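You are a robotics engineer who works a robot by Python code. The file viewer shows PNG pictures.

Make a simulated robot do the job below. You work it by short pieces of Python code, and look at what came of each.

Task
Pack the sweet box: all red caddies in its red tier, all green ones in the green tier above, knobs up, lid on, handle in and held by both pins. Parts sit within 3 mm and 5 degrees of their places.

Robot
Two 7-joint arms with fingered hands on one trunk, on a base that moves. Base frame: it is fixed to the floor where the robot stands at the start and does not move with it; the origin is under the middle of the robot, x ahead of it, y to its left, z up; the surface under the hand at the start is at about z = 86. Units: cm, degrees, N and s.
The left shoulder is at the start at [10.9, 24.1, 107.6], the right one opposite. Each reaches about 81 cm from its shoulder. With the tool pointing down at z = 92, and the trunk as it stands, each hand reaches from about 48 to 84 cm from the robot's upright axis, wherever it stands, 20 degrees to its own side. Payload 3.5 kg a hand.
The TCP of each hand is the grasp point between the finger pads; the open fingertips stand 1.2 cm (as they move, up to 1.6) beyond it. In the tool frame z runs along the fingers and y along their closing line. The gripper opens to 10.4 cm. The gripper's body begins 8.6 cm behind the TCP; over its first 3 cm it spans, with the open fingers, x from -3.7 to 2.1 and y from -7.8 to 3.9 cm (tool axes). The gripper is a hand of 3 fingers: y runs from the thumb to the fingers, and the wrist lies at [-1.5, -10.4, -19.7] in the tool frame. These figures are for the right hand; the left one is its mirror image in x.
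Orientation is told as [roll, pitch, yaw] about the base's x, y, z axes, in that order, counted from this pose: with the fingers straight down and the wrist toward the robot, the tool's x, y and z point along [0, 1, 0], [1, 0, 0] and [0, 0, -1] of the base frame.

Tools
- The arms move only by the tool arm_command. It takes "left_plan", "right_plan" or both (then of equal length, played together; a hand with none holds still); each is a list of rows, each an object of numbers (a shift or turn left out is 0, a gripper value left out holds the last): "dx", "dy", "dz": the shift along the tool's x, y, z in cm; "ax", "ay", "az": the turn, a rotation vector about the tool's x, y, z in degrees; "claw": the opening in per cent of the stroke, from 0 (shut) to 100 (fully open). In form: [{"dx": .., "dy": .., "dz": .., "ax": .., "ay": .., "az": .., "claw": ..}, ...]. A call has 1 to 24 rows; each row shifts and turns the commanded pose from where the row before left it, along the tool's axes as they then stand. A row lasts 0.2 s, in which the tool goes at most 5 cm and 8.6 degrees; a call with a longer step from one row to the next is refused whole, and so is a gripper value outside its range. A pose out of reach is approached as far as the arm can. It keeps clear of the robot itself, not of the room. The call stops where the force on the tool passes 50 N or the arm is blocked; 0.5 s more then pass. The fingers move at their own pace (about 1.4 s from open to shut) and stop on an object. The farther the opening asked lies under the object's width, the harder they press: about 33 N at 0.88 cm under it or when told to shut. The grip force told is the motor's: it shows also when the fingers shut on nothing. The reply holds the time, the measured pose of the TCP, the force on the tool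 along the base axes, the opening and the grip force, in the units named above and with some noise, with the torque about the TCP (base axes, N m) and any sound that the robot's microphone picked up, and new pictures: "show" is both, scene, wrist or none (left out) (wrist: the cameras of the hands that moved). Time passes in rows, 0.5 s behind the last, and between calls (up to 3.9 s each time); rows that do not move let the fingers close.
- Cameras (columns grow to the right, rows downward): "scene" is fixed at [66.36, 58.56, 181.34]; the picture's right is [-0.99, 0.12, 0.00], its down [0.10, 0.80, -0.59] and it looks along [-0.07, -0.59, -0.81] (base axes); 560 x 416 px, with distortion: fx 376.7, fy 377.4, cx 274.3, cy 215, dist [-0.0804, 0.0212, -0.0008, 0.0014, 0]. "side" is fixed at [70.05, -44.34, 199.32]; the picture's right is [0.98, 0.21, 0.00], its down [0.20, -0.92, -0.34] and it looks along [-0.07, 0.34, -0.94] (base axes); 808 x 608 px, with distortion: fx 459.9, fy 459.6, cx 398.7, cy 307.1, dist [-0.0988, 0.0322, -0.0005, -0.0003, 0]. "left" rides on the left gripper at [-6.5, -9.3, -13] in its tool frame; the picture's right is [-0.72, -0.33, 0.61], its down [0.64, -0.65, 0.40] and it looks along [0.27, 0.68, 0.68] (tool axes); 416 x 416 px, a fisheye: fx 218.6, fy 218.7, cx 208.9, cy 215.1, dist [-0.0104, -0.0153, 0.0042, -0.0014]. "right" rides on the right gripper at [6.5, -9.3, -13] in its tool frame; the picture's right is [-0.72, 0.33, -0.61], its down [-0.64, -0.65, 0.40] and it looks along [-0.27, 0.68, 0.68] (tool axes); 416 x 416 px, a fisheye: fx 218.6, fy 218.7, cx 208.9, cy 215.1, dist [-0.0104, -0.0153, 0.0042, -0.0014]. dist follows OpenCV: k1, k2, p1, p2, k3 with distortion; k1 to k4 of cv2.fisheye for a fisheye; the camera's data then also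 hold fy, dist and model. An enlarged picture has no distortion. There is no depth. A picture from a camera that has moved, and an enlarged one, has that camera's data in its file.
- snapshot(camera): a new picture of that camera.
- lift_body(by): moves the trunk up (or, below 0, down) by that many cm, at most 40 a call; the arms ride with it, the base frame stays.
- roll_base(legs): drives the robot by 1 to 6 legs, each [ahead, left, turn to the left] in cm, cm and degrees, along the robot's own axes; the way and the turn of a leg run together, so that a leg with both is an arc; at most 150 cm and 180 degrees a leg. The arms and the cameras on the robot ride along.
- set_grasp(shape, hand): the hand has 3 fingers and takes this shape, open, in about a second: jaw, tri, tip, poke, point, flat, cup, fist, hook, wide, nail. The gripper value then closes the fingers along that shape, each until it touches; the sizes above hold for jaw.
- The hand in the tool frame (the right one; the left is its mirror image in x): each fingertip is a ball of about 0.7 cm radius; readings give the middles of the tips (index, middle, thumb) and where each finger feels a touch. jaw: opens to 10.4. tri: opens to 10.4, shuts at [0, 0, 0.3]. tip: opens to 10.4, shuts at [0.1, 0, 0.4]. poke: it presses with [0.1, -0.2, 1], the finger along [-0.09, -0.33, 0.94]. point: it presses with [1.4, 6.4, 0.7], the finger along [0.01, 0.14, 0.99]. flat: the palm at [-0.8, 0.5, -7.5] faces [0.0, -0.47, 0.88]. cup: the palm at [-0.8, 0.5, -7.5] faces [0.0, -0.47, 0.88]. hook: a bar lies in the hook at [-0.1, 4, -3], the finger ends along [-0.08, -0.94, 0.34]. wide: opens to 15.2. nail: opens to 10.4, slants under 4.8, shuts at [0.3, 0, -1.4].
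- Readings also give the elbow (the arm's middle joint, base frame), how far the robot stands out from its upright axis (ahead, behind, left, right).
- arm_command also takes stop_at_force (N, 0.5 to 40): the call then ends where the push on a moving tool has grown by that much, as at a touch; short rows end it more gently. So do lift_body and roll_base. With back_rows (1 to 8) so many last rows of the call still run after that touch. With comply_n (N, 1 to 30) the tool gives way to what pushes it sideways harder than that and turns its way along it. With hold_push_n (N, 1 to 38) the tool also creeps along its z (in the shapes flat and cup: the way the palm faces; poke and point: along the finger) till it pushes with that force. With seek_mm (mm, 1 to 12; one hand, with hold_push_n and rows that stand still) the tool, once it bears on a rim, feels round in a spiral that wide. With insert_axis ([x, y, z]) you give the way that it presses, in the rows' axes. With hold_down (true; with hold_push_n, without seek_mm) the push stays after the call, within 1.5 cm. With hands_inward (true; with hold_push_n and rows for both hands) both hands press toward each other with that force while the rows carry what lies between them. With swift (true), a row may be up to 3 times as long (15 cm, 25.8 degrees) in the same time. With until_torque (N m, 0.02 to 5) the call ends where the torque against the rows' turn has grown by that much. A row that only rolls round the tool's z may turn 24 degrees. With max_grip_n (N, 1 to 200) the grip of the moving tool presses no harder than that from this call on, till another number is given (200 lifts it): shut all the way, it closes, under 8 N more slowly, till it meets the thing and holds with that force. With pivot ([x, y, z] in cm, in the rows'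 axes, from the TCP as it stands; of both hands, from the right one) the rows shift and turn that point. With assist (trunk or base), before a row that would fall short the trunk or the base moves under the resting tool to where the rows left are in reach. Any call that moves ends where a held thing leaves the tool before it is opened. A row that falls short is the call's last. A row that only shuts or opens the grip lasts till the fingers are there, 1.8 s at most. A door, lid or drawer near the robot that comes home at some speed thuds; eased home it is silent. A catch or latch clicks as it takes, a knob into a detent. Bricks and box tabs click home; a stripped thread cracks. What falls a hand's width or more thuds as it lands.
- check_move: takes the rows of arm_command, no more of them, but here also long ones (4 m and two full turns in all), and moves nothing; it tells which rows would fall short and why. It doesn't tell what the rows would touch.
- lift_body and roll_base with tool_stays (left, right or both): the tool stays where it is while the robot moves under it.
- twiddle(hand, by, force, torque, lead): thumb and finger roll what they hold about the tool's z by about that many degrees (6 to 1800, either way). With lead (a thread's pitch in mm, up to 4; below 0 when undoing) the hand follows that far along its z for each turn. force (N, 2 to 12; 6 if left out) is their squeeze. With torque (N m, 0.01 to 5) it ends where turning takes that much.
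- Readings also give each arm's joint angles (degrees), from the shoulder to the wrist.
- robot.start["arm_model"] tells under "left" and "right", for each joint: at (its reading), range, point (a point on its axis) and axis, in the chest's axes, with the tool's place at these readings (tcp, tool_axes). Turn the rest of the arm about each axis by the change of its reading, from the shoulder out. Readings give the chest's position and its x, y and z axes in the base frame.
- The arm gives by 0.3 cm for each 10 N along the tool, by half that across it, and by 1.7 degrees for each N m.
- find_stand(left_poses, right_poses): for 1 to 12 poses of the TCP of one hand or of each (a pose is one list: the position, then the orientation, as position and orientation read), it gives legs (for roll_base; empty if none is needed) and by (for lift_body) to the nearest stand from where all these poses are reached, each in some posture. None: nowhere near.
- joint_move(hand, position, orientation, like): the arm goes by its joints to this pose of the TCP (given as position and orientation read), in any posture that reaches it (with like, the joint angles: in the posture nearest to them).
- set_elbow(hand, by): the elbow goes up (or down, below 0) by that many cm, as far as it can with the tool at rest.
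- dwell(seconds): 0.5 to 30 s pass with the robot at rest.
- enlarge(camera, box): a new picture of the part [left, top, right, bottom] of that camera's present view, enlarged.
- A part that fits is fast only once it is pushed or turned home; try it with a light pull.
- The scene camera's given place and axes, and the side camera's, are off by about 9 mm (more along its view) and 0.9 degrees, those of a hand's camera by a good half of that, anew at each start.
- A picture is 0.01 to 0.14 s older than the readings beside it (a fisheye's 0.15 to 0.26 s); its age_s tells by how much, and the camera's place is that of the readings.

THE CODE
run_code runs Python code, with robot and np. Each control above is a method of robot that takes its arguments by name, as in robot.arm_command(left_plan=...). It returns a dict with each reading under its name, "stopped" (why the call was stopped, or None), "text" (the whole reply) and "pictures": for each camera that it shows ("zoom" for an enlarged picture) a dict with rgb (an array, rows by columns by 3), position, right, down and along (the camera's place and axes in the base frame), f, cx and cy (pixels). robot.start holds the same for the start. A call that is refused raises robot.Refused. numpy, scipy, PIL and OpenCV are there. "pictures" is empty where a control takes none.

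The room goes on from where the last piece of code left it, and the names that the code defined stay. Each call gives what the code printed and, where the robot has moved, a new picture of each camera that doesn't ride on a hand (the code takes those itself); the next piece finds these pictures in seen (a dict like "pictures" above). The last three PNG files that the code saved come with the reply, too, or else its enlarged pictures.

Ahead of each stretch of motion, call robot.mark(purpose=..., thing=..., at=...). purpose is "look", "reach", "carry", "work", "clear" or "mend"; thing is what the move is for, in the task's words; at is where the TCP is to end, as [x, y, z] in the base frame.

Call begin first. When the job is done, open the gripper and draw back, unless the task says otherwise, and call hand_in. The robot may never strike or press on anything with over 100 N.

Request:
begin()

```text
The code runs in /workdir/runs/start0.
clock: 0.0
left_position: [49.28, 0.25, 130.2]
left_orientation: [0.1, -0.1, 0.0]
left_force: [0.2, 0.2, -0.6]
left_ft_torque: [0.0, 0.02, 0.02]
left_opening: 10.34
left_grip_force: 0.1
left_shape: jaw
left_fingertips: [[-0.59, 5.69, 0.3], [1.09, 5.85, 0.35], [-0.03, -5.93, 0.17]]
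left_joint angles: [149.9, -3.4, -63.0, 47.8, 78.0, -115.2, 50.6]
left_elbow: [30.81, 19.82, 130.16]
right_position: [39.08, -39.55, 117.64]
right_orientation: [0.0, 0.0, 0.1]
right_force: [-0.7, -1.0, -0.6]
right_ft_torque: [0.0, 0.0, 0.01]
right_opening: 10.35
right_grip_force: 0.1
right_shape: jaw
right_fingertips: [[0.6, 5.83, 0.31], [-1.14, 5.97, 0.36], [0.05, -5.94, 0.27]]
right_joint angles: [41.0, 119.9, 14.9, 108.2, 118.9, -83.6, 23.2]
right_elbow: [6.18, -49.72, 122.64]
trunk travel left (down, up): [-17.5, 57.9]
robot x, y, heading: [0.22, -0.1, 0.1]
stands out: [56.9, 24.0, 30.0, 57.3]
chest position: [8.93, 0.1, 108.07]
chest axes: [[0.9685, 0.0, -0.2489], [0.0, 1.0, 0.0], [0.2489, 0.0, 0.9685]]
at 0 s; pictures: scene, side
```

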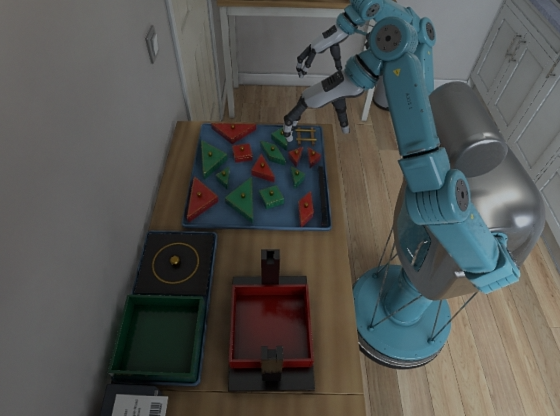

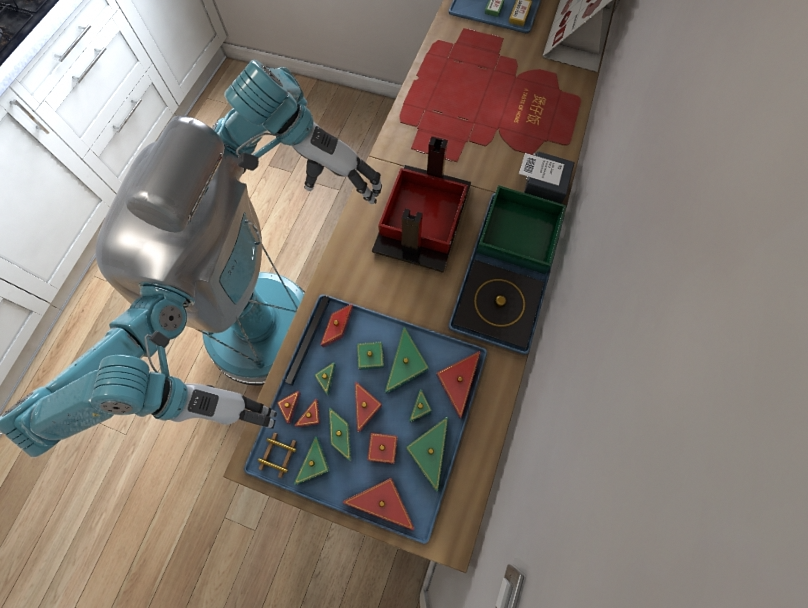

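```python
import numpy as np, cv2, json
from PIL import Image
print(robot.start.keys())
for k,v in robot.start['pictures'].items():
    print(k,{kk:(vv if kk!='rgb' else vv.shape) for kk,vv in v.items()})
print(robot.start['arm_model'])
r=robot.enlarge(camera='side',box=[230,280,510,560])
z=r['pictures']['zoom']; print({kk:(vv if kk!='rgb' else vv.shape) for kk,vv in z.items()})
r=robot.enlarge(camera='side',box=[360,120,600,360])
r=robot.enlarge(camera='scene',box=[100,220,330,410])
```

```text
dict_keys(['stopped', 'text', 'clock', 'left_position', 'left_orientation', 'left_force', 'left_ft_torque', 'left_opening', 'left_grip_force', 'left_shape', 'left_fingertips', 'left_joint angles', 'left_elbow', 'right_position', 'right_orientation', 'right_force', 'right_ft_torque', 'right_opening', 'right_grip_force', 'right_shape', 'right_fingertips', 'right_joint angles', 'right_elbow', 'trunk travel left (down, up)', 'robot x, y, heading', 'stands out', 'chest position', 'chest axes', 'pictures', 'arm_model'])
scene {'position': array([ 66.36,  58.56, 181.34]), 'right': array([-0.9922,  0.1249,  0.    ]), 'down': array([ 0.1006,  0.7996, -0.5921]), 'along': array([-0.0739, -0.5874, -0.8059]), 'f': 376.7, 'cx': 274.3, 'cy': 215.0, 'fy': 377.4, 'dist': array([-0.0804,  0.0212, -0.0008,  0.0014,  0.    ]), 'model': 'radial', 'age_s': 0.109, 'rgb': (416, 560, 3)}
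right {'position': array([ 29.79, -33.12, 130.9 ]), 'right': array([ 0.3261, -0.7189,  0.6139]), 'down': array([-0.6528, -0.641 , -0.4037]), 'along': array([ 0.6837, -0.2692, -0.6782]), 'f': 218.6, 'cx': 208.9, 'cy': 215.1, 'fy': 218.7, 'dist': array([-0.0104, -0.0153,  0.0042, -0.0014]), 'model': 'fisheye', 'age_s': 0.18, 'rgb': (416, 416, 3)}
left {'position': array([ 39.9 ,  -6.07, 143.09]), 'right': array([-0.325 , -0.7198, -0.6133]), 'down': array([-0.6539,  0.6396, -0.4042]), 'along': array([ 0.6832,  0.2697, -0.6785]), 'f': 218.6, 'cx': 208.9, 'cy': 215.1, 'fy': 218.7, 'dist': array([-0.0104, -0.0153,  0.0042, -0.0014]), 'model': 'fisheye', 'age_s': 0.245, 'rgb': (416, 416, 3)}
side {'position': array([ 70.05, -44.34, 199.32]), 'right': array([0.9781, 0.2083, 0.    ]), 'down': array([ 0.1957, -0.9187, -0.343 ]), 'along': array([-0.0714,  0.3355, -0.9393]), 'f': 459.9, 'cx': 398.7, 'cy': 307.1, 'fy': 459.6, 'dist': array([-0.0988,  0.0322, -0.0005, -0.0003,  0.    ]), 'model': 'radial', 'age_s': 0.13, 'rgb': (608, 808, 3)}
{'left': {'at': [149.85, -3.41, -63.03, 47.8, 78.04, -115.17, 50.57], 'range': [[-66.0, 170.0], [-23.0, 147.0], [-147.0, 147.0], [2.0, 144.0], [-164.0, 164.0], [-115.0, 115.0], [-172.0, 172.0]], 'point': [[2.0, 17.35, 0.0], [2.0, 24.05, 0.0], [6.54, 23.51, 7.81], [15.92, 19.7, 26.56], [18.03, 15.06, 34.41], [18.53, 1.83, 47.94], [22.83, 1.83, 44.51]], 'axis': [[0.0, -1.0, 0.0], [-0.8647, 0.0, 0.5022], [-0.5014, 0.0595, -0.8632], [0.7571, -0.4527, -0.4709], [-0.0265, 0.699, -0.7146], [-0.4816, -0.6353, -0.6037], [-0.7816, -0.0002, 0.6238]], 'slides': [False, False, False, False, False, False, False], 'tcp': [33.55, 0.33, 31.43], 'tool_axes': [[-0.0003, 1.0, 0.0], [0.9686, 0.0003, 0.2488], [0.2488, 0.0001, -0.9686]]}, 'right': {'at': [40.99, 119.91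, 14.92, 108.2, 118.88, -83.63, 23.22], 'range': [[-66.0, 170.0], [-23.0, 147.0], [-147.0, 147.0], [2.0, 144.0], [-164.0, 164.0], [-115.0, 115.0], [-172.0, 172.0]], 'point': [[2.0, -17.35, 0.0], [2.0, -24.05, 0.0], [-0.96, -31.9, 3.41], [-6.19, -49.83, 13.66], [-0.72, -48.58, 21.15], [11.7, -41.14, 33.35], [16.0, -41.14, 29.92]], 'axis': [[0.0, -1.0, 0.0], [-0.7548, 0.0, -0.6559], [-0.3271, -0.8668, 0.3764], [-0.7438, 0.4818, 0.4633], [0.6559, 0.3928, 0.6446], [0.2466, -0.9186, 0.3088], [0.7817, 0.0002, -0.6236]], 'slides': [False, False, False, False, False, False, False], 'tcp': [26.73, -39.63, 16.85], 'tool_axes': [[-0.0007, 1.0, -0.0007], [0.9685, 0.0009, 0.249], [0.249, -0.0005, -0.9685]]}}
{'position': array([ 70.05, -44.34, 199.32]), 'right': array([0.9781, 0.2083, 0.    ]), 'down': array([ 0.1957, -0.9187, -0.343 ]), 'along': array([-0.0714,  0.3355, -0.9393]), 'f': 962.3, 'cx': 467.1, 'cy': 57.2, 'age_s': 0.13, 'rgb': (609, 808, 3)}
at 0 s; pictures: 002_zoom.png, 003_zoom.png, 004_zoom.png
```

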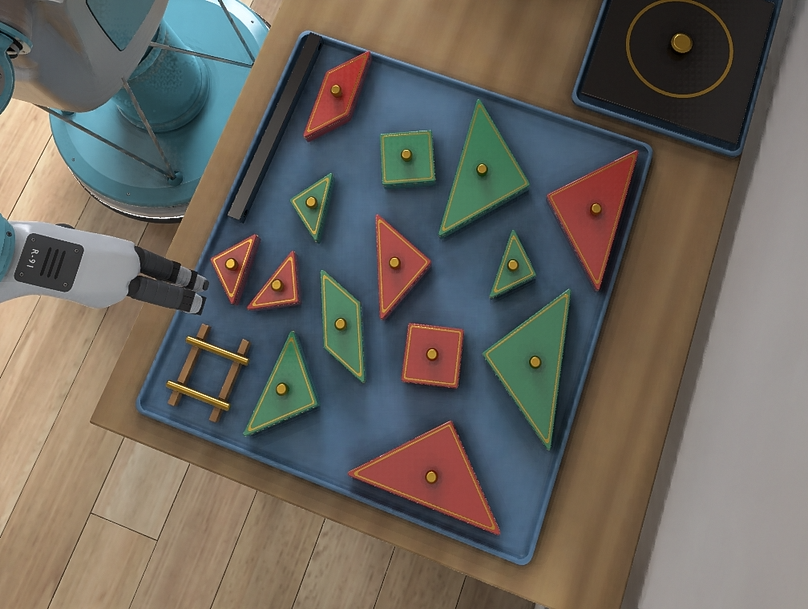

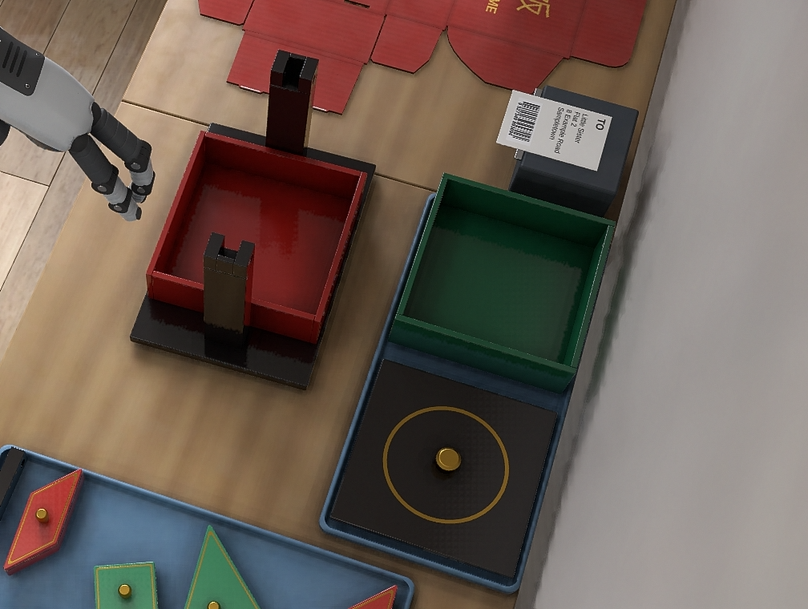

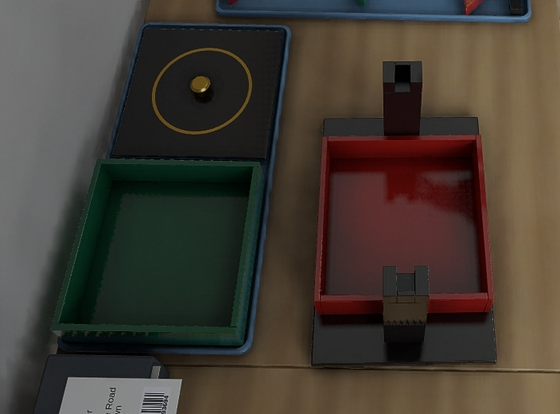

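```python
def zoom(cam,box,name=None):
    r=robot.enlarge(camera=cam,box=list(box))
    z=r['pictures']['zoom']
    if name: Image.fromarray(z['rgb']).save(name)
    return z
Z={}
Z['s_posts']=zoom('side',[360,130,495,275],'a.png')
Z['c_posts']=zoom('scene',[210,240,335,400],'b.png')
Z['s_pins']=zoom('side',[235,380,370,490],'c.png')
for k,z in Z.items(): print(k,z['rgb'].shape,z['f'],z['cx'],z['cy'])
```

```text
s_posts (609, 808, 3) 1888.5 283.2 740.9
c_posts (414, 560, 3) 950.2 285.0 -63.2
s_pins (609, 808, 3) 2435.9 925.7 -387.6
at 0 s; pictures: a.png, b.png, c.png
```

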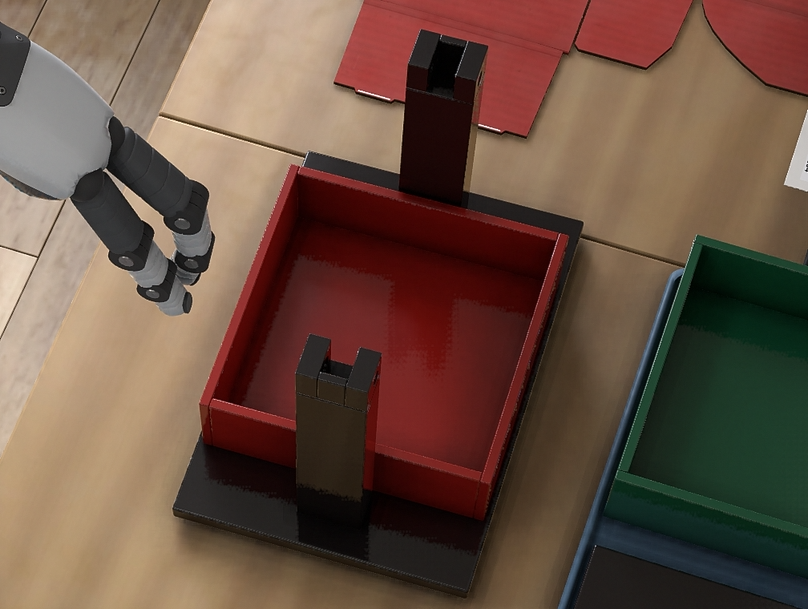

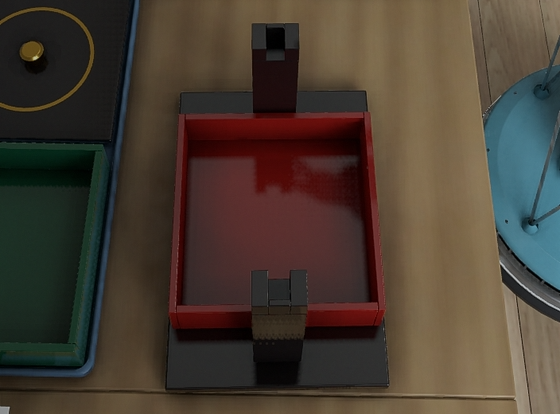

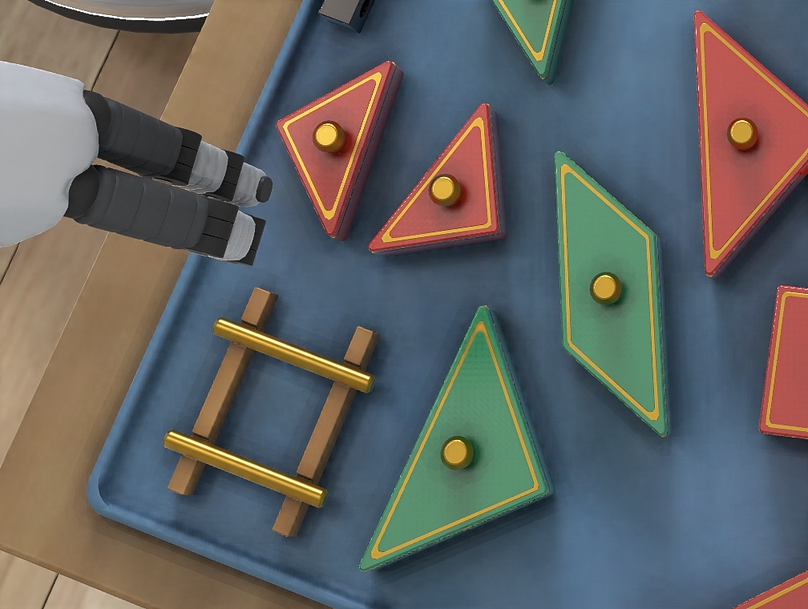

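```python
Z['s_handle']=zoom('side',[250,290,385,390],'a.png')
Z['s_post1']=zoom('side',[405,130,465,175],'b.png')
Z['c_handle']=zoom('scene',[255,120,350,235],'c.png')
for k,z in Z.items(): print(k,z['rgb'].shape,z['f'],z['cx'],z['cy'])
```

```text
s_posts (609, 808, 3) 1888.5 283.2 740.9
c_posts (414, 560, 3) 950.2 285.0 -63.2
s_pins (609, 808, 3) 2435.9 925.7 -387.6
s_handle (609, 808, 3) 2713.9 889.0 107.5
s_post1 (609, 808, 3) 5983.6 -76.1 2342.1
c_handle (414, 560, 3) 1348.4 178.3 341.7
at 0 s; pictures: a.png, b.png, c.png
```

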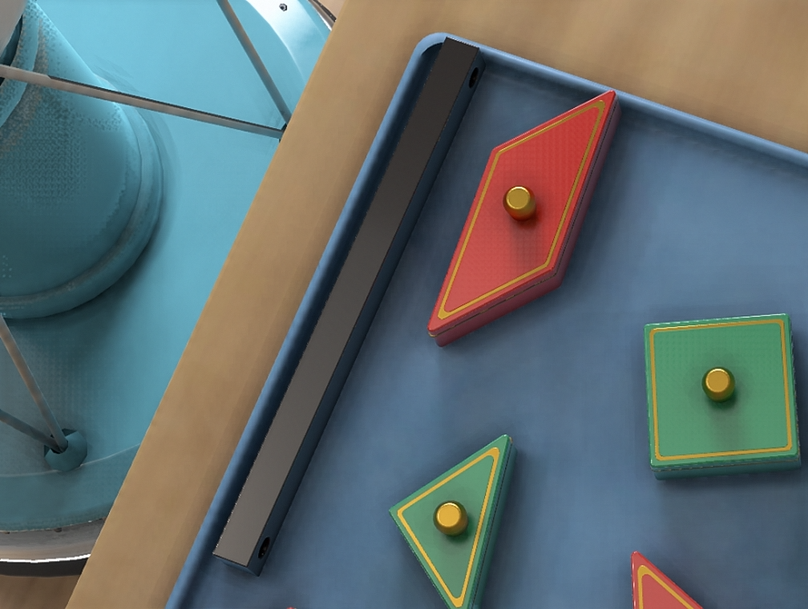

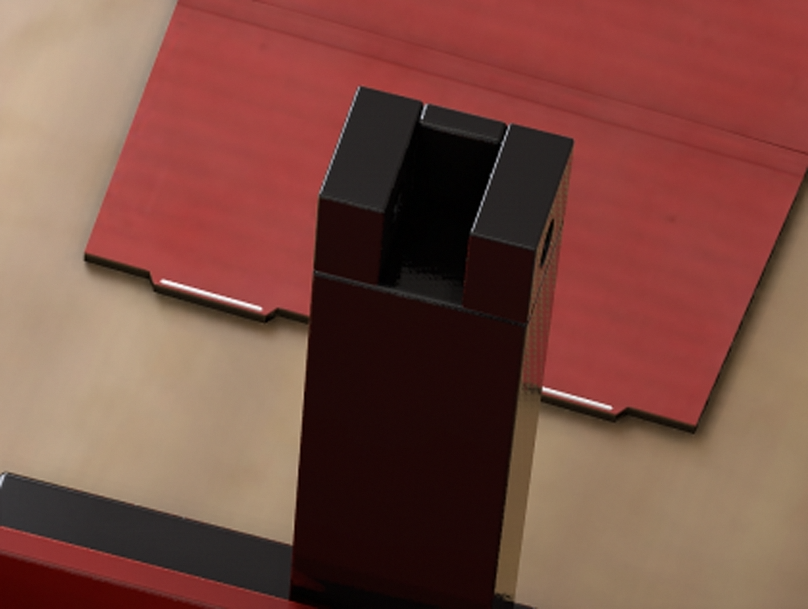

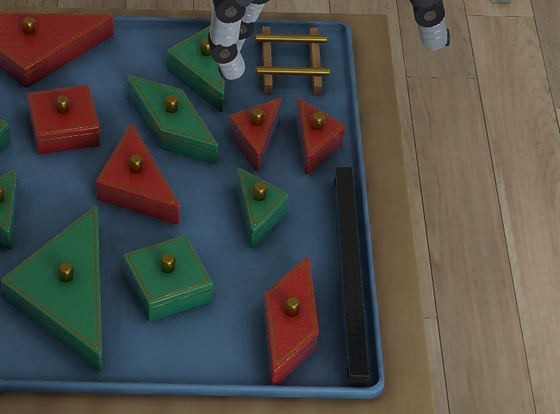

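```python
for c in ['left','right']:
    r=robot.snapshot(camera=c)
    p=r['pictures'][c]
    Image.fromarray(p['rgb']).resize((832,832),Image.LANCZOS).save(c+'.png')
```

```text
at 0 s; pictures: left.png, right.png
```

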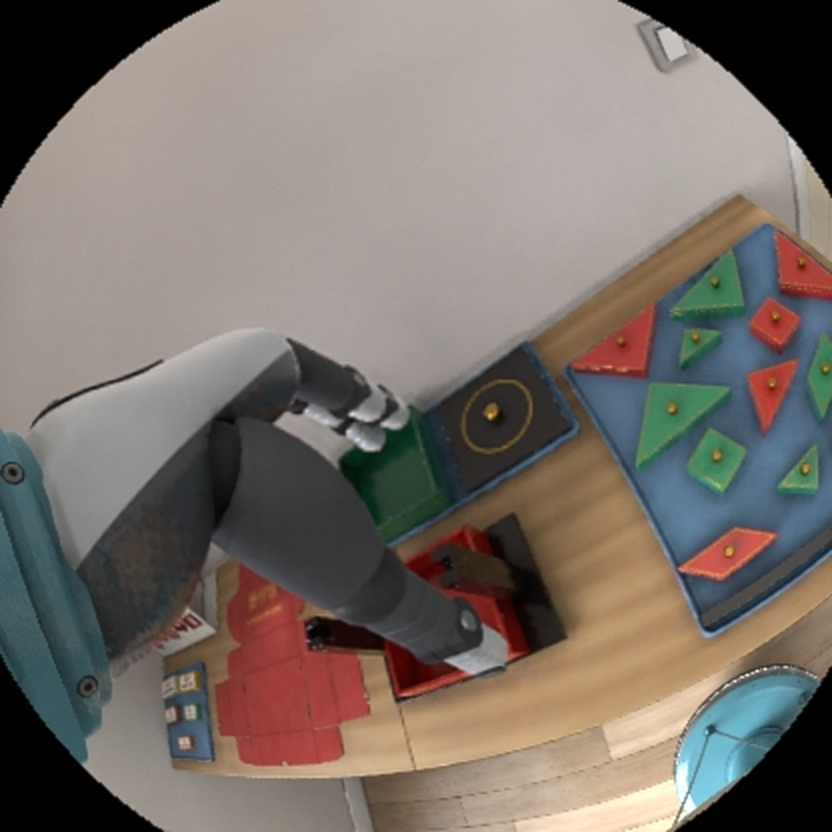

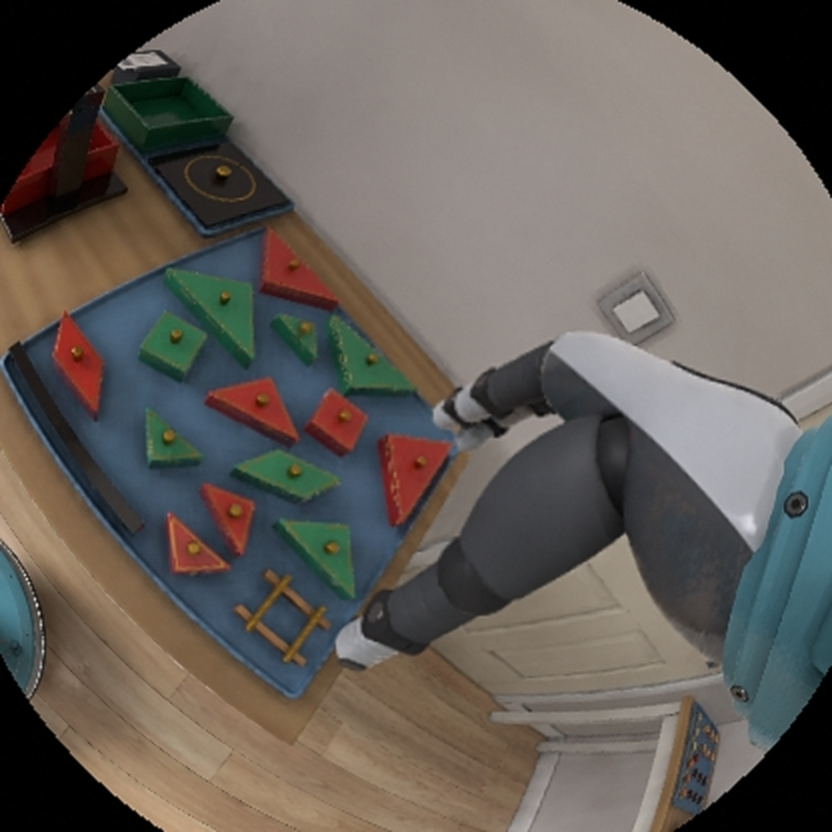

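```python
from scipy.spatial.transform import Rotation as Rot
from scipy.optimize import least_squares
def camR(p): return np.array([p['right'],p['down'],p['along']],float)
def ray(p,uv):
    uv=np.atleast_2d(np.array(uv,float))
    fy=p.get('fy',p['f'])
    K=np.array([[p['f'],0,p['cx']],[0,fy,p['cy']],[0,0,1]])
    if p.get('model')=='fisheye':
        x=(uv[:,0]-p['cx'])/p['f']; y=(uv[:,1]-p['cy'])/fy
        rd=np.hypot(x,y); th=rd.copy(); k=p['dist']
        for _ in range(30):
            th=rd/(1+k[0]*th**2+k[1]*th**4+k[2]*th**6+k[3]*th**8)
        d=np.c_[np.sin(th)*x/rd,np.sin(th)*y/rd,np.cos(th)]
    elif p.get('model')=='radial':
        n=cv2.undistortPoints(uv.reshape(-1,1,2),K,np.array(p['dist'])).reshape(-1,2); d=np.c_[n,np.ones(len(n))]
    else:
        d=np.c_[(uv[:,0]-p['cx'])/p['f'],(uv[:,1]-p['cy'])/fy,np.ones(len(uv))]
    d=d@camR(p); return d/np.linalg.norm(d,axis=1)[:,None]
def proj(p,X):
    X=np.atleast_2d(np.array(X,float)); c=(X-np.array(p['position']))@camR(p).T
    fy=p.get('fy',p['f'])
    if p.get('model')=='fisheye':
        r=np.hypot(c[:,0],c[:,1]); th=np.arctan2(r,c[:,2]); k=p['dist']
        rd=th*(1+k[0]*th**2+k[1]*th**4+k[2]*th**6+k[3]*th**8)
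        return np.c_[p['cx']+p['f']*rd*c[:,0]/r,p['cy']+fy*rd*c[:,1]/r]
    x=c[:,0]/c[:,2]; y=c[:,1]/c[:,2]
    if p.get('model')=='radial':
        k1,k2,p1,p2,k3=p['dist']; r2=x*x+y*y; g=1+k1*r2+k2*r2**2+k3*r2**3
        x,y=x*g+2*p1*x*y+p2*(r2+2*x*x), y*g+p1*(r2+2*y*y)+2*p2*x*y
    return np.c_[p['cx']+p['f']*x,p['cy']+fy*y]
def onz(p,uv,z):
    d=ray(p,uv); o=np.array(p['position']); t=(z-o[2])/d[:,2]; return o+d*t[:,None]
def tri(obs):
    A=np.zeros((3,3));b=np.zeros(3)
    for p,uv in obs:
        d=ray(p,uv)[0]; M=np.eye(3)-np.outer(d,d); A+=M;b+=M@np.array(p['position'])
    X=np.linalg.solve(A,b)
    return X,[round(float(np.linalg.norm(np.cross(X-np.array(p['position']),ray(p,uv)[0]))),2) for p,uv in obs]
P0=robot.start['pictures']
np.set_printoptions(precision=2,suppress=True,linewidth=160)
kn={ # side, scene, right(832), left(832)
'RL1':((382,504),(233,127),(420,462),(801,263)),
'RL2':((460,379),(199,194),(294,265),(621,342)),
'RM':((363,404),(262,165),(262,400),(773,383)),
'RS1':((289,405),(313,154),(194,549),None),
'RS2':((307,414),(296,153),(234,510),None),
'RQ':((381,448),(242,149),(344,416),(775,316)),
'RP':((335,323),(306,205),(77,353),(730,551)),
'GL1':((431,451),(210,154),(372,359),(715,282)),
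'GL2':((406,360),(243,195),(224,298),(672,408)),
'GM':((310,463),(283,133),(332,547),None),
'GS1':((325,376),(297,174),(169,436),(805,469)),
'GS2':((420,405),(224,173),(305,327),(695,337)),
'GQ':((370,353),(271,193),(176,336),(717,455)),
'GP':((338,433),(272,150),(294,470),(826,369)),
'LID':((500,300),(175,260),(223,172),(491,411))}
K0={}
for k,v in kn.items():
    obs=[(P0['side'],v[0]),(P0['scene'],v[1]),(P0['right'],(np.array(v[2])+.5)/2-.5)]
    if v[3]: obs.append((P0['left'],(np.array(v[3])+.5)/2-.5))
    X,e=tri(obs); K0[k]=X; print(k,X,e)
for a,b in [((358,89),(253,24)),((572,140),None)]:
    pass
print('post far top', tri([(Z['s_posts'],(421,31)),(Z['c_posts'],(307,305))]))
print('post near top', tri([(Z['s_posts'],(297,372)),(Z['c_posts'],(298,24))]))
for a,b in [((290,165),(384,309)),((569,234),(169,311)),((490,481),(179,114)),((201,404),(370,113))]:
    print('red corner',tri([(Z['s_posts'],a),(Z['c_posts'],b)]))
```

```text
RL1 [ 67.7  -52.09  88.43] [0.31, 0.63, 0.41, 0.94]
RL2 [ 80.29 -20.21  88.92] [0.29, 0.42, 0.29, 0.54]
RM [ 58.68 -30.97  88.63] [0.35, 0.8, 0.38, 0.97]
RS1 [ 40.81 -34.77  87.26] [0.13, 0.07, 0.12]
RS2 [ 46.42 -35.8   87.83] [0.66, 0.49, 0.29]
RQ [ 65.09 -39.96  88.45] [0.28, 0.73, 0.41, 0.84]
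RP [ 46.89 -12.09  88.48] [0.3, 0.68, 0.59, 0.79]
GL1 [ 76.44 -38.4   88.77] [0.35, 0.58, 0.31, 0.82]
GL2 [ 66.39 -18.18  88.8 ] [0.17, 0.41, 0.31, 0.61]
GM [ 49.84 -46.7   87.99] [0.37, 0.41, 0.5]
GS1 [ 47.68 -26.    87.99] [0.04, 0.61, 0.56, 1.01]
GS2 [ 71.94 -28.41  88.99] [0.29, 0.5, 0.33, 0.69]
GQ [ 57.31 -18.23  88.52] [0.17, 0.56, 0.41, 0.83]
GP [ 54.38 -38.77  87.99] [0.3, 0.93, 0.58, 1.17]
LID [87.41  2.7  88.27] [0.47, 0.42, 0.3, 0.23]
post far top (array([ 61.68,  37.91, 103.55]), [0.33, 0.33])
post near top (array([ 59.05,  12.28, 103.67]), [0.24, 0.24])
red corner (array([53.9 , 35.75, 90.81]), [0.43, 0.43])
red corner (array([73.48, 33.7 , 91.62]), [0.37, 0.37])
red corner (array([71.46, 14.24, 91.56]), [0.35, 0.35])
red corner (array([51.89, 16.23, 90.81]), [0.23, 0.23])
at 0 s; pictures: none, as the robot has not moved
```

```python
def zoom_at(cam,X,half,base=None,name=None):
    p=base or P0[cam]
    u,v=proj(p,X)[0]
    H,W=p['rgb'].shape[:2]
    hw=half; hh=half*H/W
    box=[max(0,u-hw),max(0,v-hh),min(W,u+hw),min(H,v+hh)]
    return zoom(cam,[int(round(b)) for b in box],name)
ZP={}
for k in K0:
    for cam,half in [('side',58),('scene',42),('right',40),('left',36)]:
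        u,v=proj(P0[cam],K0[k])[0]
        if cam=='left' and u>405: continue
        try: ZP[k,cam]=zoom_at(cam,K0[k]-[0,0,1.5],half)
        except Exception as e: print(k,cam,e)
def mont(ims,cols,name,size=None):
    ims=[np.array(Image.fromarray(i).resize(size,Image.LANCZOS)) if size else i for i in ims]
    h=max(i.shape[0] for i in ims); w=max(i.shape[1] for i in ims)
    rows=(len(ims)+cols-1)//cols
    M=np.zeros((rows*h,cols*w,3),np.uint8)
    for n,i in enumerate(ims): M[n//cols*h:n//cols*h+i.shape[0],n%cols*w:n%cols*w+i.shape[1]]=i
    Image.fromarray(M).save(name)
mont([ZP['GL2',c]['rgb'] for c in ['side','scene','right','left']],2,'a.png')
mont([ZP['RP',c]['rgb'] for c in ['side','scene','right','left']],2,'b.png')
for c in ['side','scene','right','left']: print({k:v for k,v in ZP['GL2',c].items() if k!='rgb'})
```

```text
{'position': array([ 70.05, -44.34, 199.32]), 'right': array([0.98, 0.21, 0.  ]), 'down': array([ 0.2 , -0.92, -0.34]), 'along': array([-0.07,  0.34, -0.94]), 'f': 3156.2, 'cx': 353.1, 'cy': -75.0, 'age_s': 0.13}
{'position': array([ 66.36,  58.56, 181.34]), 'right': array([-0.99,  0.12,  0.  ]), 'down': array([ 0.1 ,  0.8 , -0.59]), 'along': array([-0.07, -0.59, -0.81]), 'f': 2499.3, 'cx': 482.3, 'cy': 326.4, 'age_s': 0.109}
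{'position': array([ 29.79, -33.12, 130.9 ]), 'right': array([ 0.33, -0.72,  0.61]), 'down': array([-0.65, -0.64, -0.4 ]), 'along': array([ 0.68, -0.27, -0.68]), 'f': 757.8, 'cx': 625.9, 'cy': 477.2, 'age_s': 0.18}
{'position': array([ 39.9 ,  -6.07, 143.09]), 'right': array([-0.33, -0.72, -0.61]), 'down': array([-0.65,  0.64, -0.4 ]), 'along': array([ 0.68,  0.27, -0.68]), 'f': 819.7, 'cx': -355.3, 'cy': 252.2, 'age_s': 0.245}
at 0 s; pictures: a.png, b.png
```

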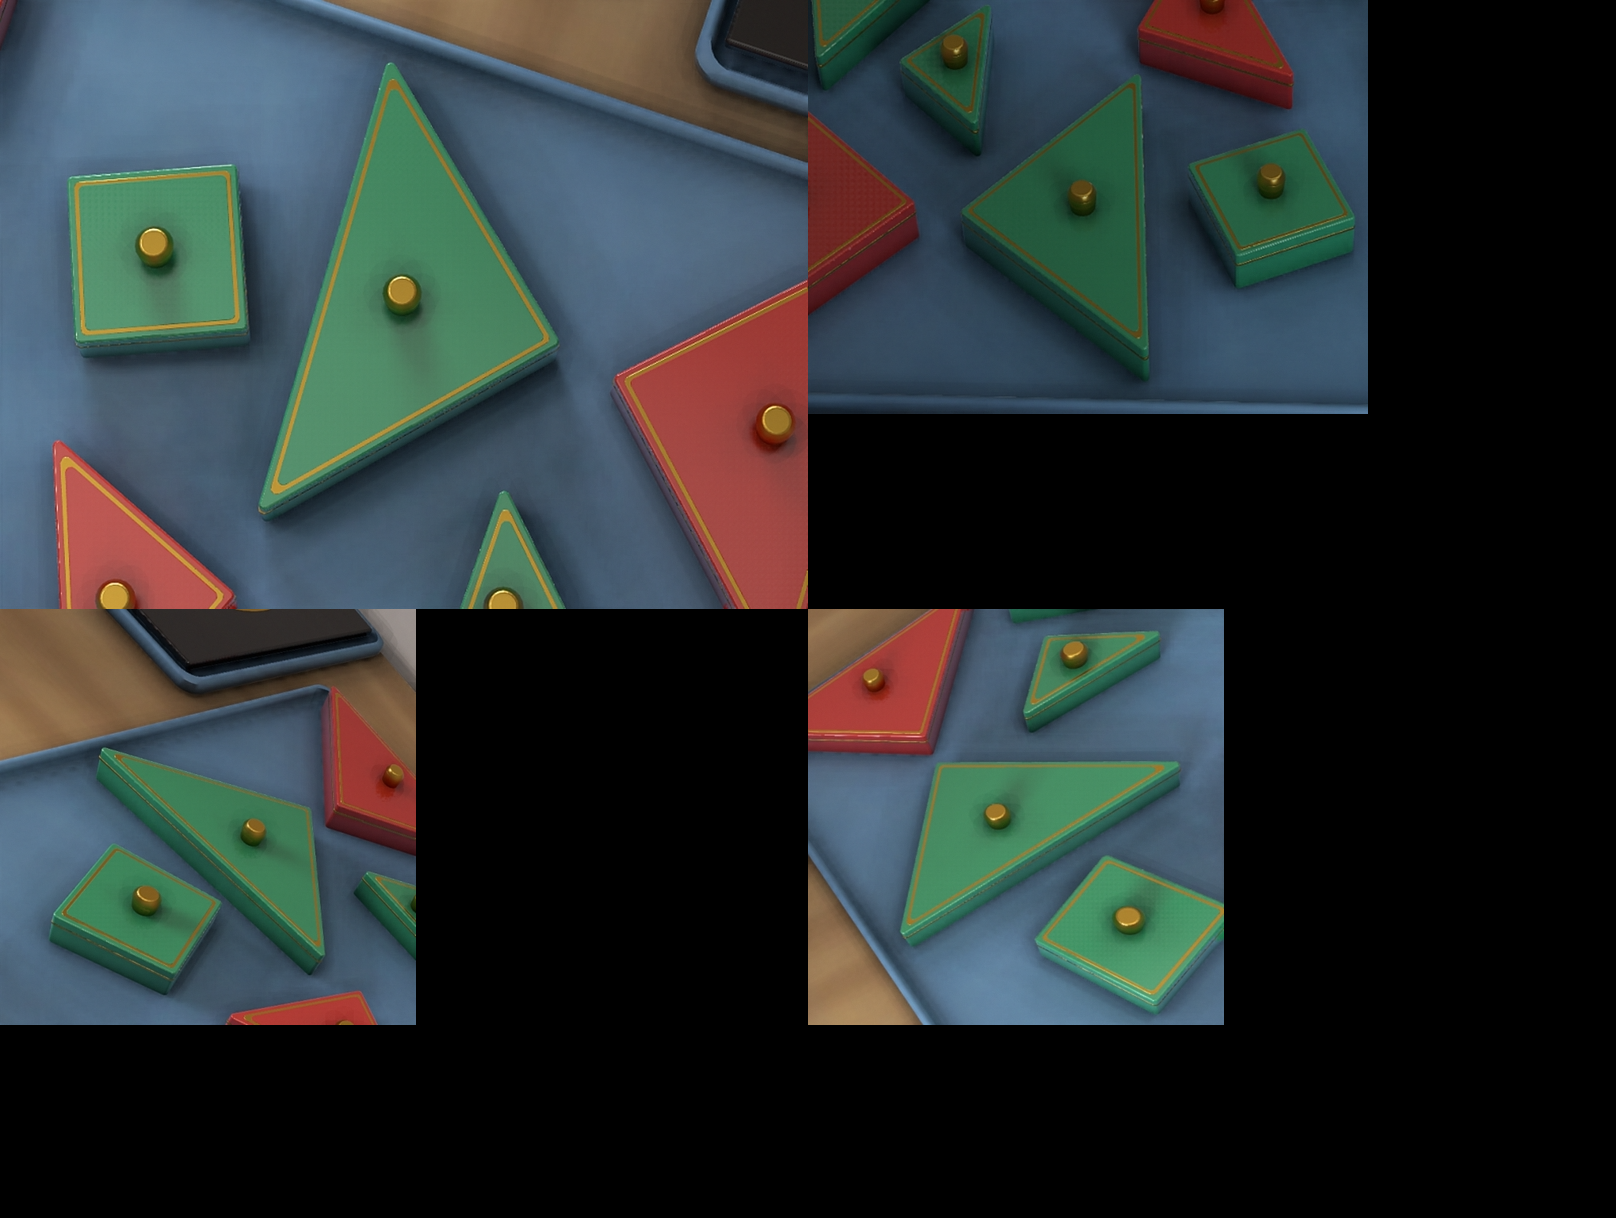

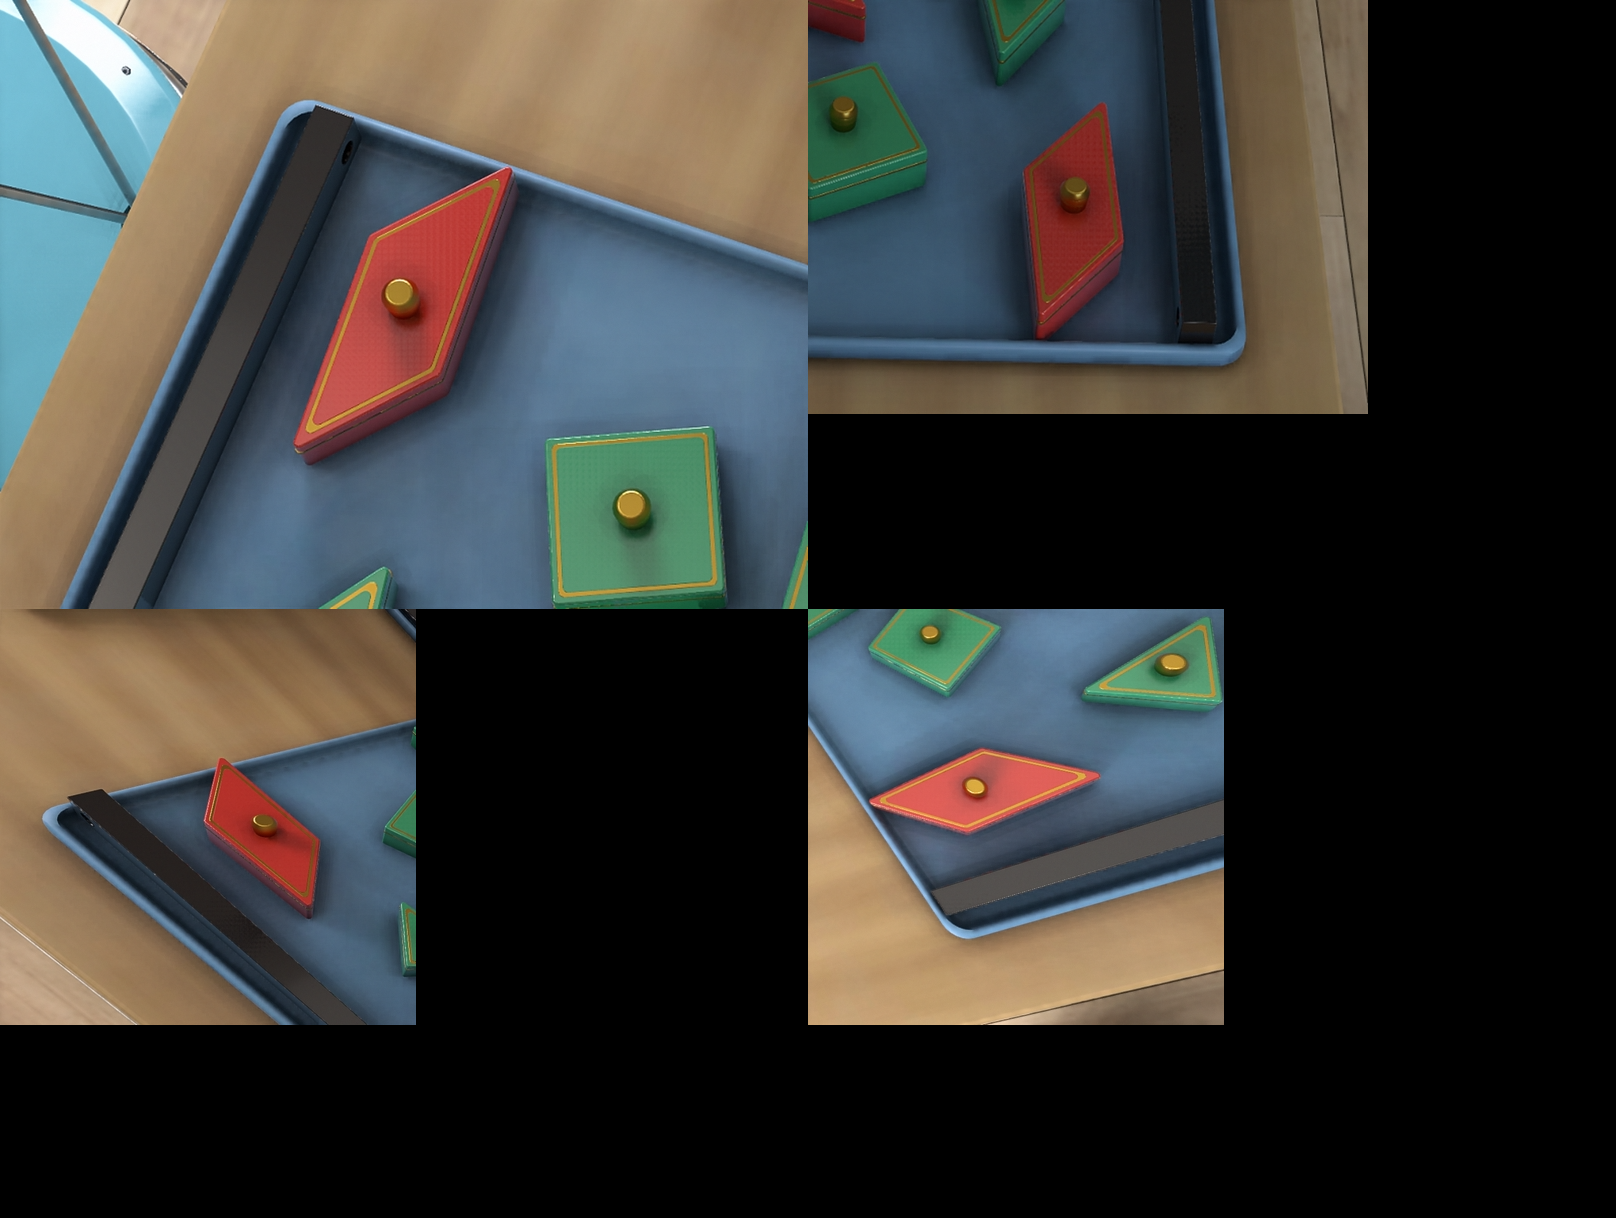

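```python
from scipy.ndimage import map_coordinates, gaussian_filter
def R2(a): a=np.radians(a); return np.array([[np.cos(a),-np.sin(a)],[np.sin(a),np.cos(a)]])
# canonical polygons (unit square side 1), CCW, centred on the centroid
def canon(kind):
    q={'L':[(0,0),(1,0),(.5,.5)],'M':[(0,0),(2**-.5,0),(2**-1.5,2**-1.5)],'S':[(0,0),(.5,0),(.25,.25)],
       'Q':[(0,0),(2**-1.5,0),(2**-1.5,2**-1.5),(0,2**-1.5)],
       'Pa':[(0,0),(.5,0),(.75,.25),(.25,.25)],'Pb':[(0,0),(.5,0),(.25,.25),(-.25,.25)]}[kind]
    q=np.array(q,float); return q-q.mean(0)
def inset(P,d):
    n=len(P); out=[]
    for i in range(n):
        a,b,c=P[i-1],P[i],P[(i+1)%n]
        n1=np.array([-(b-a)[1],(b-a)[0]]);n1/=np.linalg.norm(n1); n2=np.array([-(c-b)[1],(c-b)[0]]);n2/=np.linalg.norm(n2)
        out.append(b+d*(n1+n2)/(1+n1@n2))
    return np.array(out)
CAL={c:np.zeros(6) for c in ['side','scene','left','right']}
def fix(p,cam,cal=None):
    c=(cal or CAL)[cam]; R=camR(p); U,_,Vt=np.linalg.svd(R); R=U@Vt
    Rt=Rot.from_rotvec(np.radians(c[3:])).as_matrix()@R
    q=dict(p); q['position']=np.array(p['position'])+R.T@c[:3]; q['right'],q['down'],q['along']=Rt; return q
# first: point bundle
obsK=[]
for k,v in kn.items():
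    obsK+= [(k,'side',P0['side'],v[0]),(k,'scene',P0['scene'],v[1]),(k,'right',P0['right'],(np.array(v[2])+.5)/2-.5)]
    if v[3]: obsK.append((k,'left',P0['left'],(np.array(v[3])+.5)/2-.5))
extra={'pf':((421,31),(307,305)),'pn':((297,372),(298,24)),'c1':((290,165),(384,309)),'c2':((569,234),(169,311)),'c3':((490,481),(179,114)),'c4':((201,404),(370,113))}
for k,(a,b) in extra.items(): obsK+=[(k,'side',Z['s_posts'],a),(k,'scene',Z['c_posts'],b)]
names=list(kn)+list(extra); cams=list(CAL)
X0={**K0,**{k:tri([(Z['s_posts'],a),(Z['c_posts'],b)])[0] for k,(a,b) in extra.items()}}
SIG={'side':(.6,.55),'scene':(.6,.55),'left':(.33,.3),'right':(.33,.3)}
def f(x):
    cal={c:x[6*i:6*i+6] for i,c in enumerate(cams)}; X=x[24:].reshape(-1,3); r=[]
    for k,c,p,uv in obsK: r+=list((proj(fix(p,c,cal),X[names.index(k)])[0]-uv)/0.8)
    for c in cams: r+=list(cal[c][:3]/SIG[c][0])+list(cal[c][3:]/SIG[c][1])
    zs=X[:14,2]; r+=list((zs-zs.mean())/.02); zs=X[-4:,2]; r+=list((zs-zs.mean())/.02)
    return np.array(r)
s=least_squares(f,np.r_[np.zeros(24),np.array([X0[k] for k in names]).ravel()],loss='soft_l1')
for i,c in enumerate(cams): CAL[c]=s.x[6*i:6*i+6]; print(c,CAL[c])
for k,X in zip(names,s.x[24:].reshape(-1,3)): K0[k]=X; print(k,X)
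print(np.sqrt(np.mean(s.fun**2)))
z2=dict(Z['s_posts']); z2.update(f=962.3,cx=467.1,cy=57.2)
cor={'RL1':[(349,473),(452,421),(500,533)],'RL2':[(637,151),(548,196),(598,289)],'RM':[(377,215),(431,262),(384,318)],'RS1':[(256,235),(210,260),(233,303)],
'RS2':[(294,252),(298,303),(248,308)],'RQ':[(408,323),(462,327),(458,387),(403,381)],'RP':[(369,52),(328,73),(305,135),(348,114)],
'GL1':[(569,289),(484,354),(549,448)],'GL2':[(478,99),(528,185),(440,235)],'GM':[(293,331),(317,404),(246,434)],'GS1':[(331,173),(291,201),(316,240)],'GS2':[(513,230),(536,274),(490,297)],
'GQ':[(381,133),(431,130),(435,180),(384,184)],'GP':[(322,270),(360,302),(364,381),(326,345)]}
KIND={};POSE={}
for k,c in cor.items():
    W=onz(fix(z2,'side'),c,K0[k][2]-1.5)[:,:2]; best=None
    for kind in ([k[1]] if k[1]!='P' else ['Pa','Pb']):
        for a in np.arange(-180,180,.5):
            Q=canon(kind)*17@R2(a).T+W.mean(0)
            e=np.mean([np.min(np.linalg.norm(Q-w,axis=1)) for w in W])
            if best is None or e<best[0]: best=(e,kind,a)
    KIND[k]=best[1]; POSE[k]=np.r_[W.mean(0),best[2]]; print(k,best,W.mean(0),np.linalg.norm(W-np.roll(W,1,0),axis=1))
```

```text
side [ 0.16  0.16 -0.01 -0.38  0.59 -0.58]
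scene [-0.74 -0.09  0.14 -0.79 -1.13  0.85]
left [ 0.02 -0.04  0.11  0.09 -0.02  0.2 ]
right [-0.12  0.08 -0.56 -0.1   0.07  0.1 ]
RL1 [ 66.36 -51.28  90.49]
RL2 [ 78.75 -20.16  90.49]
RM [ 57.5  -30.68  90.5 ]
RS1 [ 39.71 -34.51  90.49]
RS2 [ 45.24 -35.53  90.49]
RQ [ 63.75 -39.45  90.49]
RP [ 46.01 -12.29  90.5 ]
GL1 [ 74.95 -37.94  90.49]
GL2 [ 65.11 -18.19  90.49]
GM [ 48.6  -46.16  90.5 ]
GS1 [ 46.76 -25.83  90.49]
GS2 [ 70.6 -28.2  90.5]
GQ [ 56.17 -18.26  90.49]
GP [ 53.23 -38.21  90.49]
LID [85.79  2.34 89.61]
pf [ 60.8   37.19 105.11]
pn [ 58.14  11.83 105.29]
c1 [52.91 34.92 93.06]
c2 [72.19 32.98 93.06]
c3 [70.13 13.73 93.06]
c4 [50.96 15.66 93.06]
0.5717233994537291
RL1 (np.float64(0.064707317201368), 'L', np.float64(-8.0)) [ 66.52 -51.19] [16.84 11.99 11.92]
RL2 (np.float64(0.11399702370836366), 'L', np.float64(83.0)) [ 78.72 -20.1 ] [16.77 11.89 11.82]
RM (np.float64(0.2280327669075172), 'M', np.float64(-73.0)) [ 57.82 -30.6 ] [11.58  8.29  8.02]
RS1 (np.float64(0.2411923908491862), 'S', np.float64(87.5)) [ 39.57 -34.5 ] [7.86 5.77 5.65]
RS2 (np.float64(0.2676238997554284), 'S', np.float64(-116.5)) [ 45.47 -35.76] [7.82 5.72 5.6 ]
RQ (np.float64(0.10288857144228183), 'Q', np.float64(-172.5)) [ 63.85 -39.31] [6.12 6.01 6.3  6.02]
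RP (np.float64(0.21830446627436034), 'Pb', np.float64(84.5)) [ 46.11 -12.13] [8.25 5.6  8.16 5.64]
GL1 (np.float64(0.1411704540734454), 'L', np.float64(92.5)) [ 74.89 -37.89] [16.74 11.84 11.75]
GL2 (np.float64(0.10995358368801227), 'L', np.float64(-94.0)) [ 65.14 -18.18] [16.92 12.02 11.72]
GM (np.float64(0.24829986783997623), 'M', np.float64(-101.0)) [ 48.96 -46.08] [11.49  8.21  8.04]
GS1 (np.float64(0.2892771107419102), 'S', np.float64(92.0)) [ 46.64 -25.88] [7.94 5.58 5.51]
GS2 (np.float64(0.23882248499965386), 'S', np.float64(-97.5)) [ 70.72 -28.23] [7.96 5.56 5.78]
GQ (np.float64(0.08303554350046667), 'Q', np.float64(-163.5)) [ 56.17 -18.12] [6.2  5.96 6.09 5.97]
GP (np.float64(0.18092188498268114), 'Pa', np.float64(-72.5)) [ 53.38 -38.18] [8.2  5.68 8.42 5.74]
at 0 s; pictures: none, as the robot has not moved
```

```python
G={'S':17.6,'d':0.55,'zt':89.0}
def gold3(k,pose,g=None,z=None):
    g=g or G
    Q=inset(canon(KIND[k])*g['S'],g['d'])@R2(pose[2]).T+pose[:2]
    return np.c_[Q,np.full(len(Q),g['zt'] if z is None else z)]
def ridge_line(p,A,B,red,rng=0.3,n=30,t0=.12,t1=.88,minin=0.45):
    """p fixed camera; A,B 3D ends; search +-rng cm across in the horizontal plane; return two pixel points"""
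    im=p['rgb'].astype(float)
    ch=(im[...,1]-0.8*im[...,2]) if red else (im[...,0]-0.8*im[...,2])
    e=B-A; nrm=np.array([-e[1],e[0],0]); nrm/=np.linalg.norm(nrm)
    ss=np.arange(-rng-.25,rng+.25,.01); pts=[]
    H,W=ch.shape
    for t in np.linspace(t0,t1,n):
        X=A+t*e+ss[:,None]*nrm
        if np.any((X-p['position'])@p['along']<1): continue
        uv=proj(p,X)
        if uv.min()<1 or uv[:,0].max()>W-2 or uv[:,1].max()>H-2: continue
        v=map_coordinates(ch,[uv[:,1],uv[:,0]],order=1); v=gaussian_filter(v,3)
        sc=np.minimum(v[22:-22]-v[:-44],v[22:-22]-v[44:]); i=np.argmax(sc)
        if sc[i]<12: continue
        j=i+22; w=np.clip(v[j-20:j+21]-(v[j]-sc[i]*.6),0,None); sj=(w*ss[j-20:j+21]).sum()/w.sum()
        pts.append((t,sj))
    if len(pts)<n*minin: return None
    pts=np.array(pts); best=None
    for i in range(len(pts)):
        for j in range(i+3,len(pts),2):
            m=(pts[j,1]-pts[i,1])/(pts[j,0]-pts[i,0]); r=np.abs(pts[:,1]-pts[i,1]-m*(pts[:,0]-pts[i,0])); inl=r<.025
            if best is None or inl.sum()>best.sum(): best=inl
    if best.sum()<n*minin: return None
    c=np.polyfit(pts[best,0],pts[best,1],1); ts=np.percentile(pts[best,0],[10,90])
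    return proj(p,[A+t*e+np.polyval(c,t)*nrm for t in ts])
def lines_of(k,p,pose,z=None,rng=.3):
    Q=gold3(k,pose,z=z); out=[]
    for i in range(len(Q)):
        l=ridge_line(p,Q[i],Q[(i+1)%len(Q)],k[0]=='R',rng)
        if l is not None: out.append((i,l))
    return out
def camdirs(p,uv): return ray(p,uv)@camR(p).T@np.linalg.inv(camR(p)@camR(p).T)
def linres(pf,dirs,A,B):
    n=np.cross(A-pf['position'],B-pf['position']); n/=np.linalg.norm(n)
    return (dirs@camR(pf))@n*np.linalg.norm((A+B)/2-pf['position'])
def draw(p,polys,name=None,scale=1,col=(255,255,255)):
    im=np.ascontiguousarray(p['rgb']).copy()
    if scale!=1: im=cv2.resize(im,None,fx=scale,fy=scale,interpolation=cv2.INTER_CUBIC)
    for Q in polys:
        Q=np.array(Q); QQ=np.concatenate([np.linspace(Q[i],Q[(i+1)%len(Q)],8) for i in range(len(Q))])
        if np.any((QQ-p['position'])@p['along']<.5): continue
        uv=(proj(p,QQ)+.5)*scale-.5
        cv2.polylines(im,[np.round(uv*16).astype(np.int32)],True,col,1,cv2.LINE_AA,4)
    if name: Image.fromarray(im).save(name)
    return im
for it in range(3):
    OB=[]
    for (k,c),p in ZP.items():
        pf=fix(p,c)
        for i,l in lines_of(k,pf,POSE[k],rng=[.45,.25,.15][it]): OB.append((k,c,p,i,camdirs(pf,l)))
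    ks=list(POSE)
    def f(x):
        cal={c:x[6*i:6*i+6] for i,c in enumerate(cams)}; g=dict(zip(['S','d','zt'],x[24:27])); ps=x[27:69].reshape(-1,3); X=x[69:].reshape(-1,3); r=[]
        Q={k:gold3(k,ps[i],g) for i,k in enumerate(ks)}; pf={c:fix(P0[c],c,cal) for c in cams}
        for k,c,p,i,d in OB: r+=list(linres(pf[c],d,Q[k][i],Q[k][(i+1)%len(Q[k])])/.015)
        for n,(k,(a,b)) in enumerate(extra.items()):
            r+=list((proj(fix(Z['s_posts'],'side',cal),X[n])[0]-a)/1.5)+list((proj(fix(Z['c_posts'],'scene',cal),X[n])[0]-b)/1.2)
        zs=X[-4:,2]; r+=list((zs-zs.mean())/.02)
        for c in cams: r+=list(cal[c][:3]/SIG[c][0])+list(cal[c][3:]/SIG[c][1])
        return np.array(r)
    s=least_squares(f,np.r_[np.concatenate([CAL[c] for c in cams]),G['S'],G['d'],G['zt'],np.array([POSE[k] for k in ks]).ravel(),np.array([K0[k] for k in extra]).ravel()],loss='soft_l1',max_nfev=25)
    for i,c in enumerate(cams): CAL[c]=s.x[6*i:6*i+6]
    G.update(zip(['S','d','zt'],s.x[24:27]))
    for k,p in zip(ks,s.x[27:69].reshape(-1,3)): POSE[k]=p
    for k,p in zip(extra,s.x[69:].reshape(-1,3)): K0[k]=p
    print(len(OB),np.sqrt(np.mean(s.fun**2)),np.median(abs(s.fun)),G)
print(CAL)
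for k in ks: print(k,POSE[k],K0[k][:2]-POSE[k][:2])
for k in extra: print(k,K0[k])
mont([draw(fix(ZP['GL2',c],c),[gold3(k,POSE[k]) for k in ks]) for c in cams],2,'a.png')
```

```text
Traceback (most recent call last):
  File "code8", line 57, in <module>
    for i,l in lines_of(k,pf,POSE[k],rng=[.45,.25,.15][it]): OB.append((k,c,p,i,camdirs(pf,l)))
                             ~~~~^^^
KeyError: 'LID'
at 0 s; pictures: none, as the robot has not moved
```

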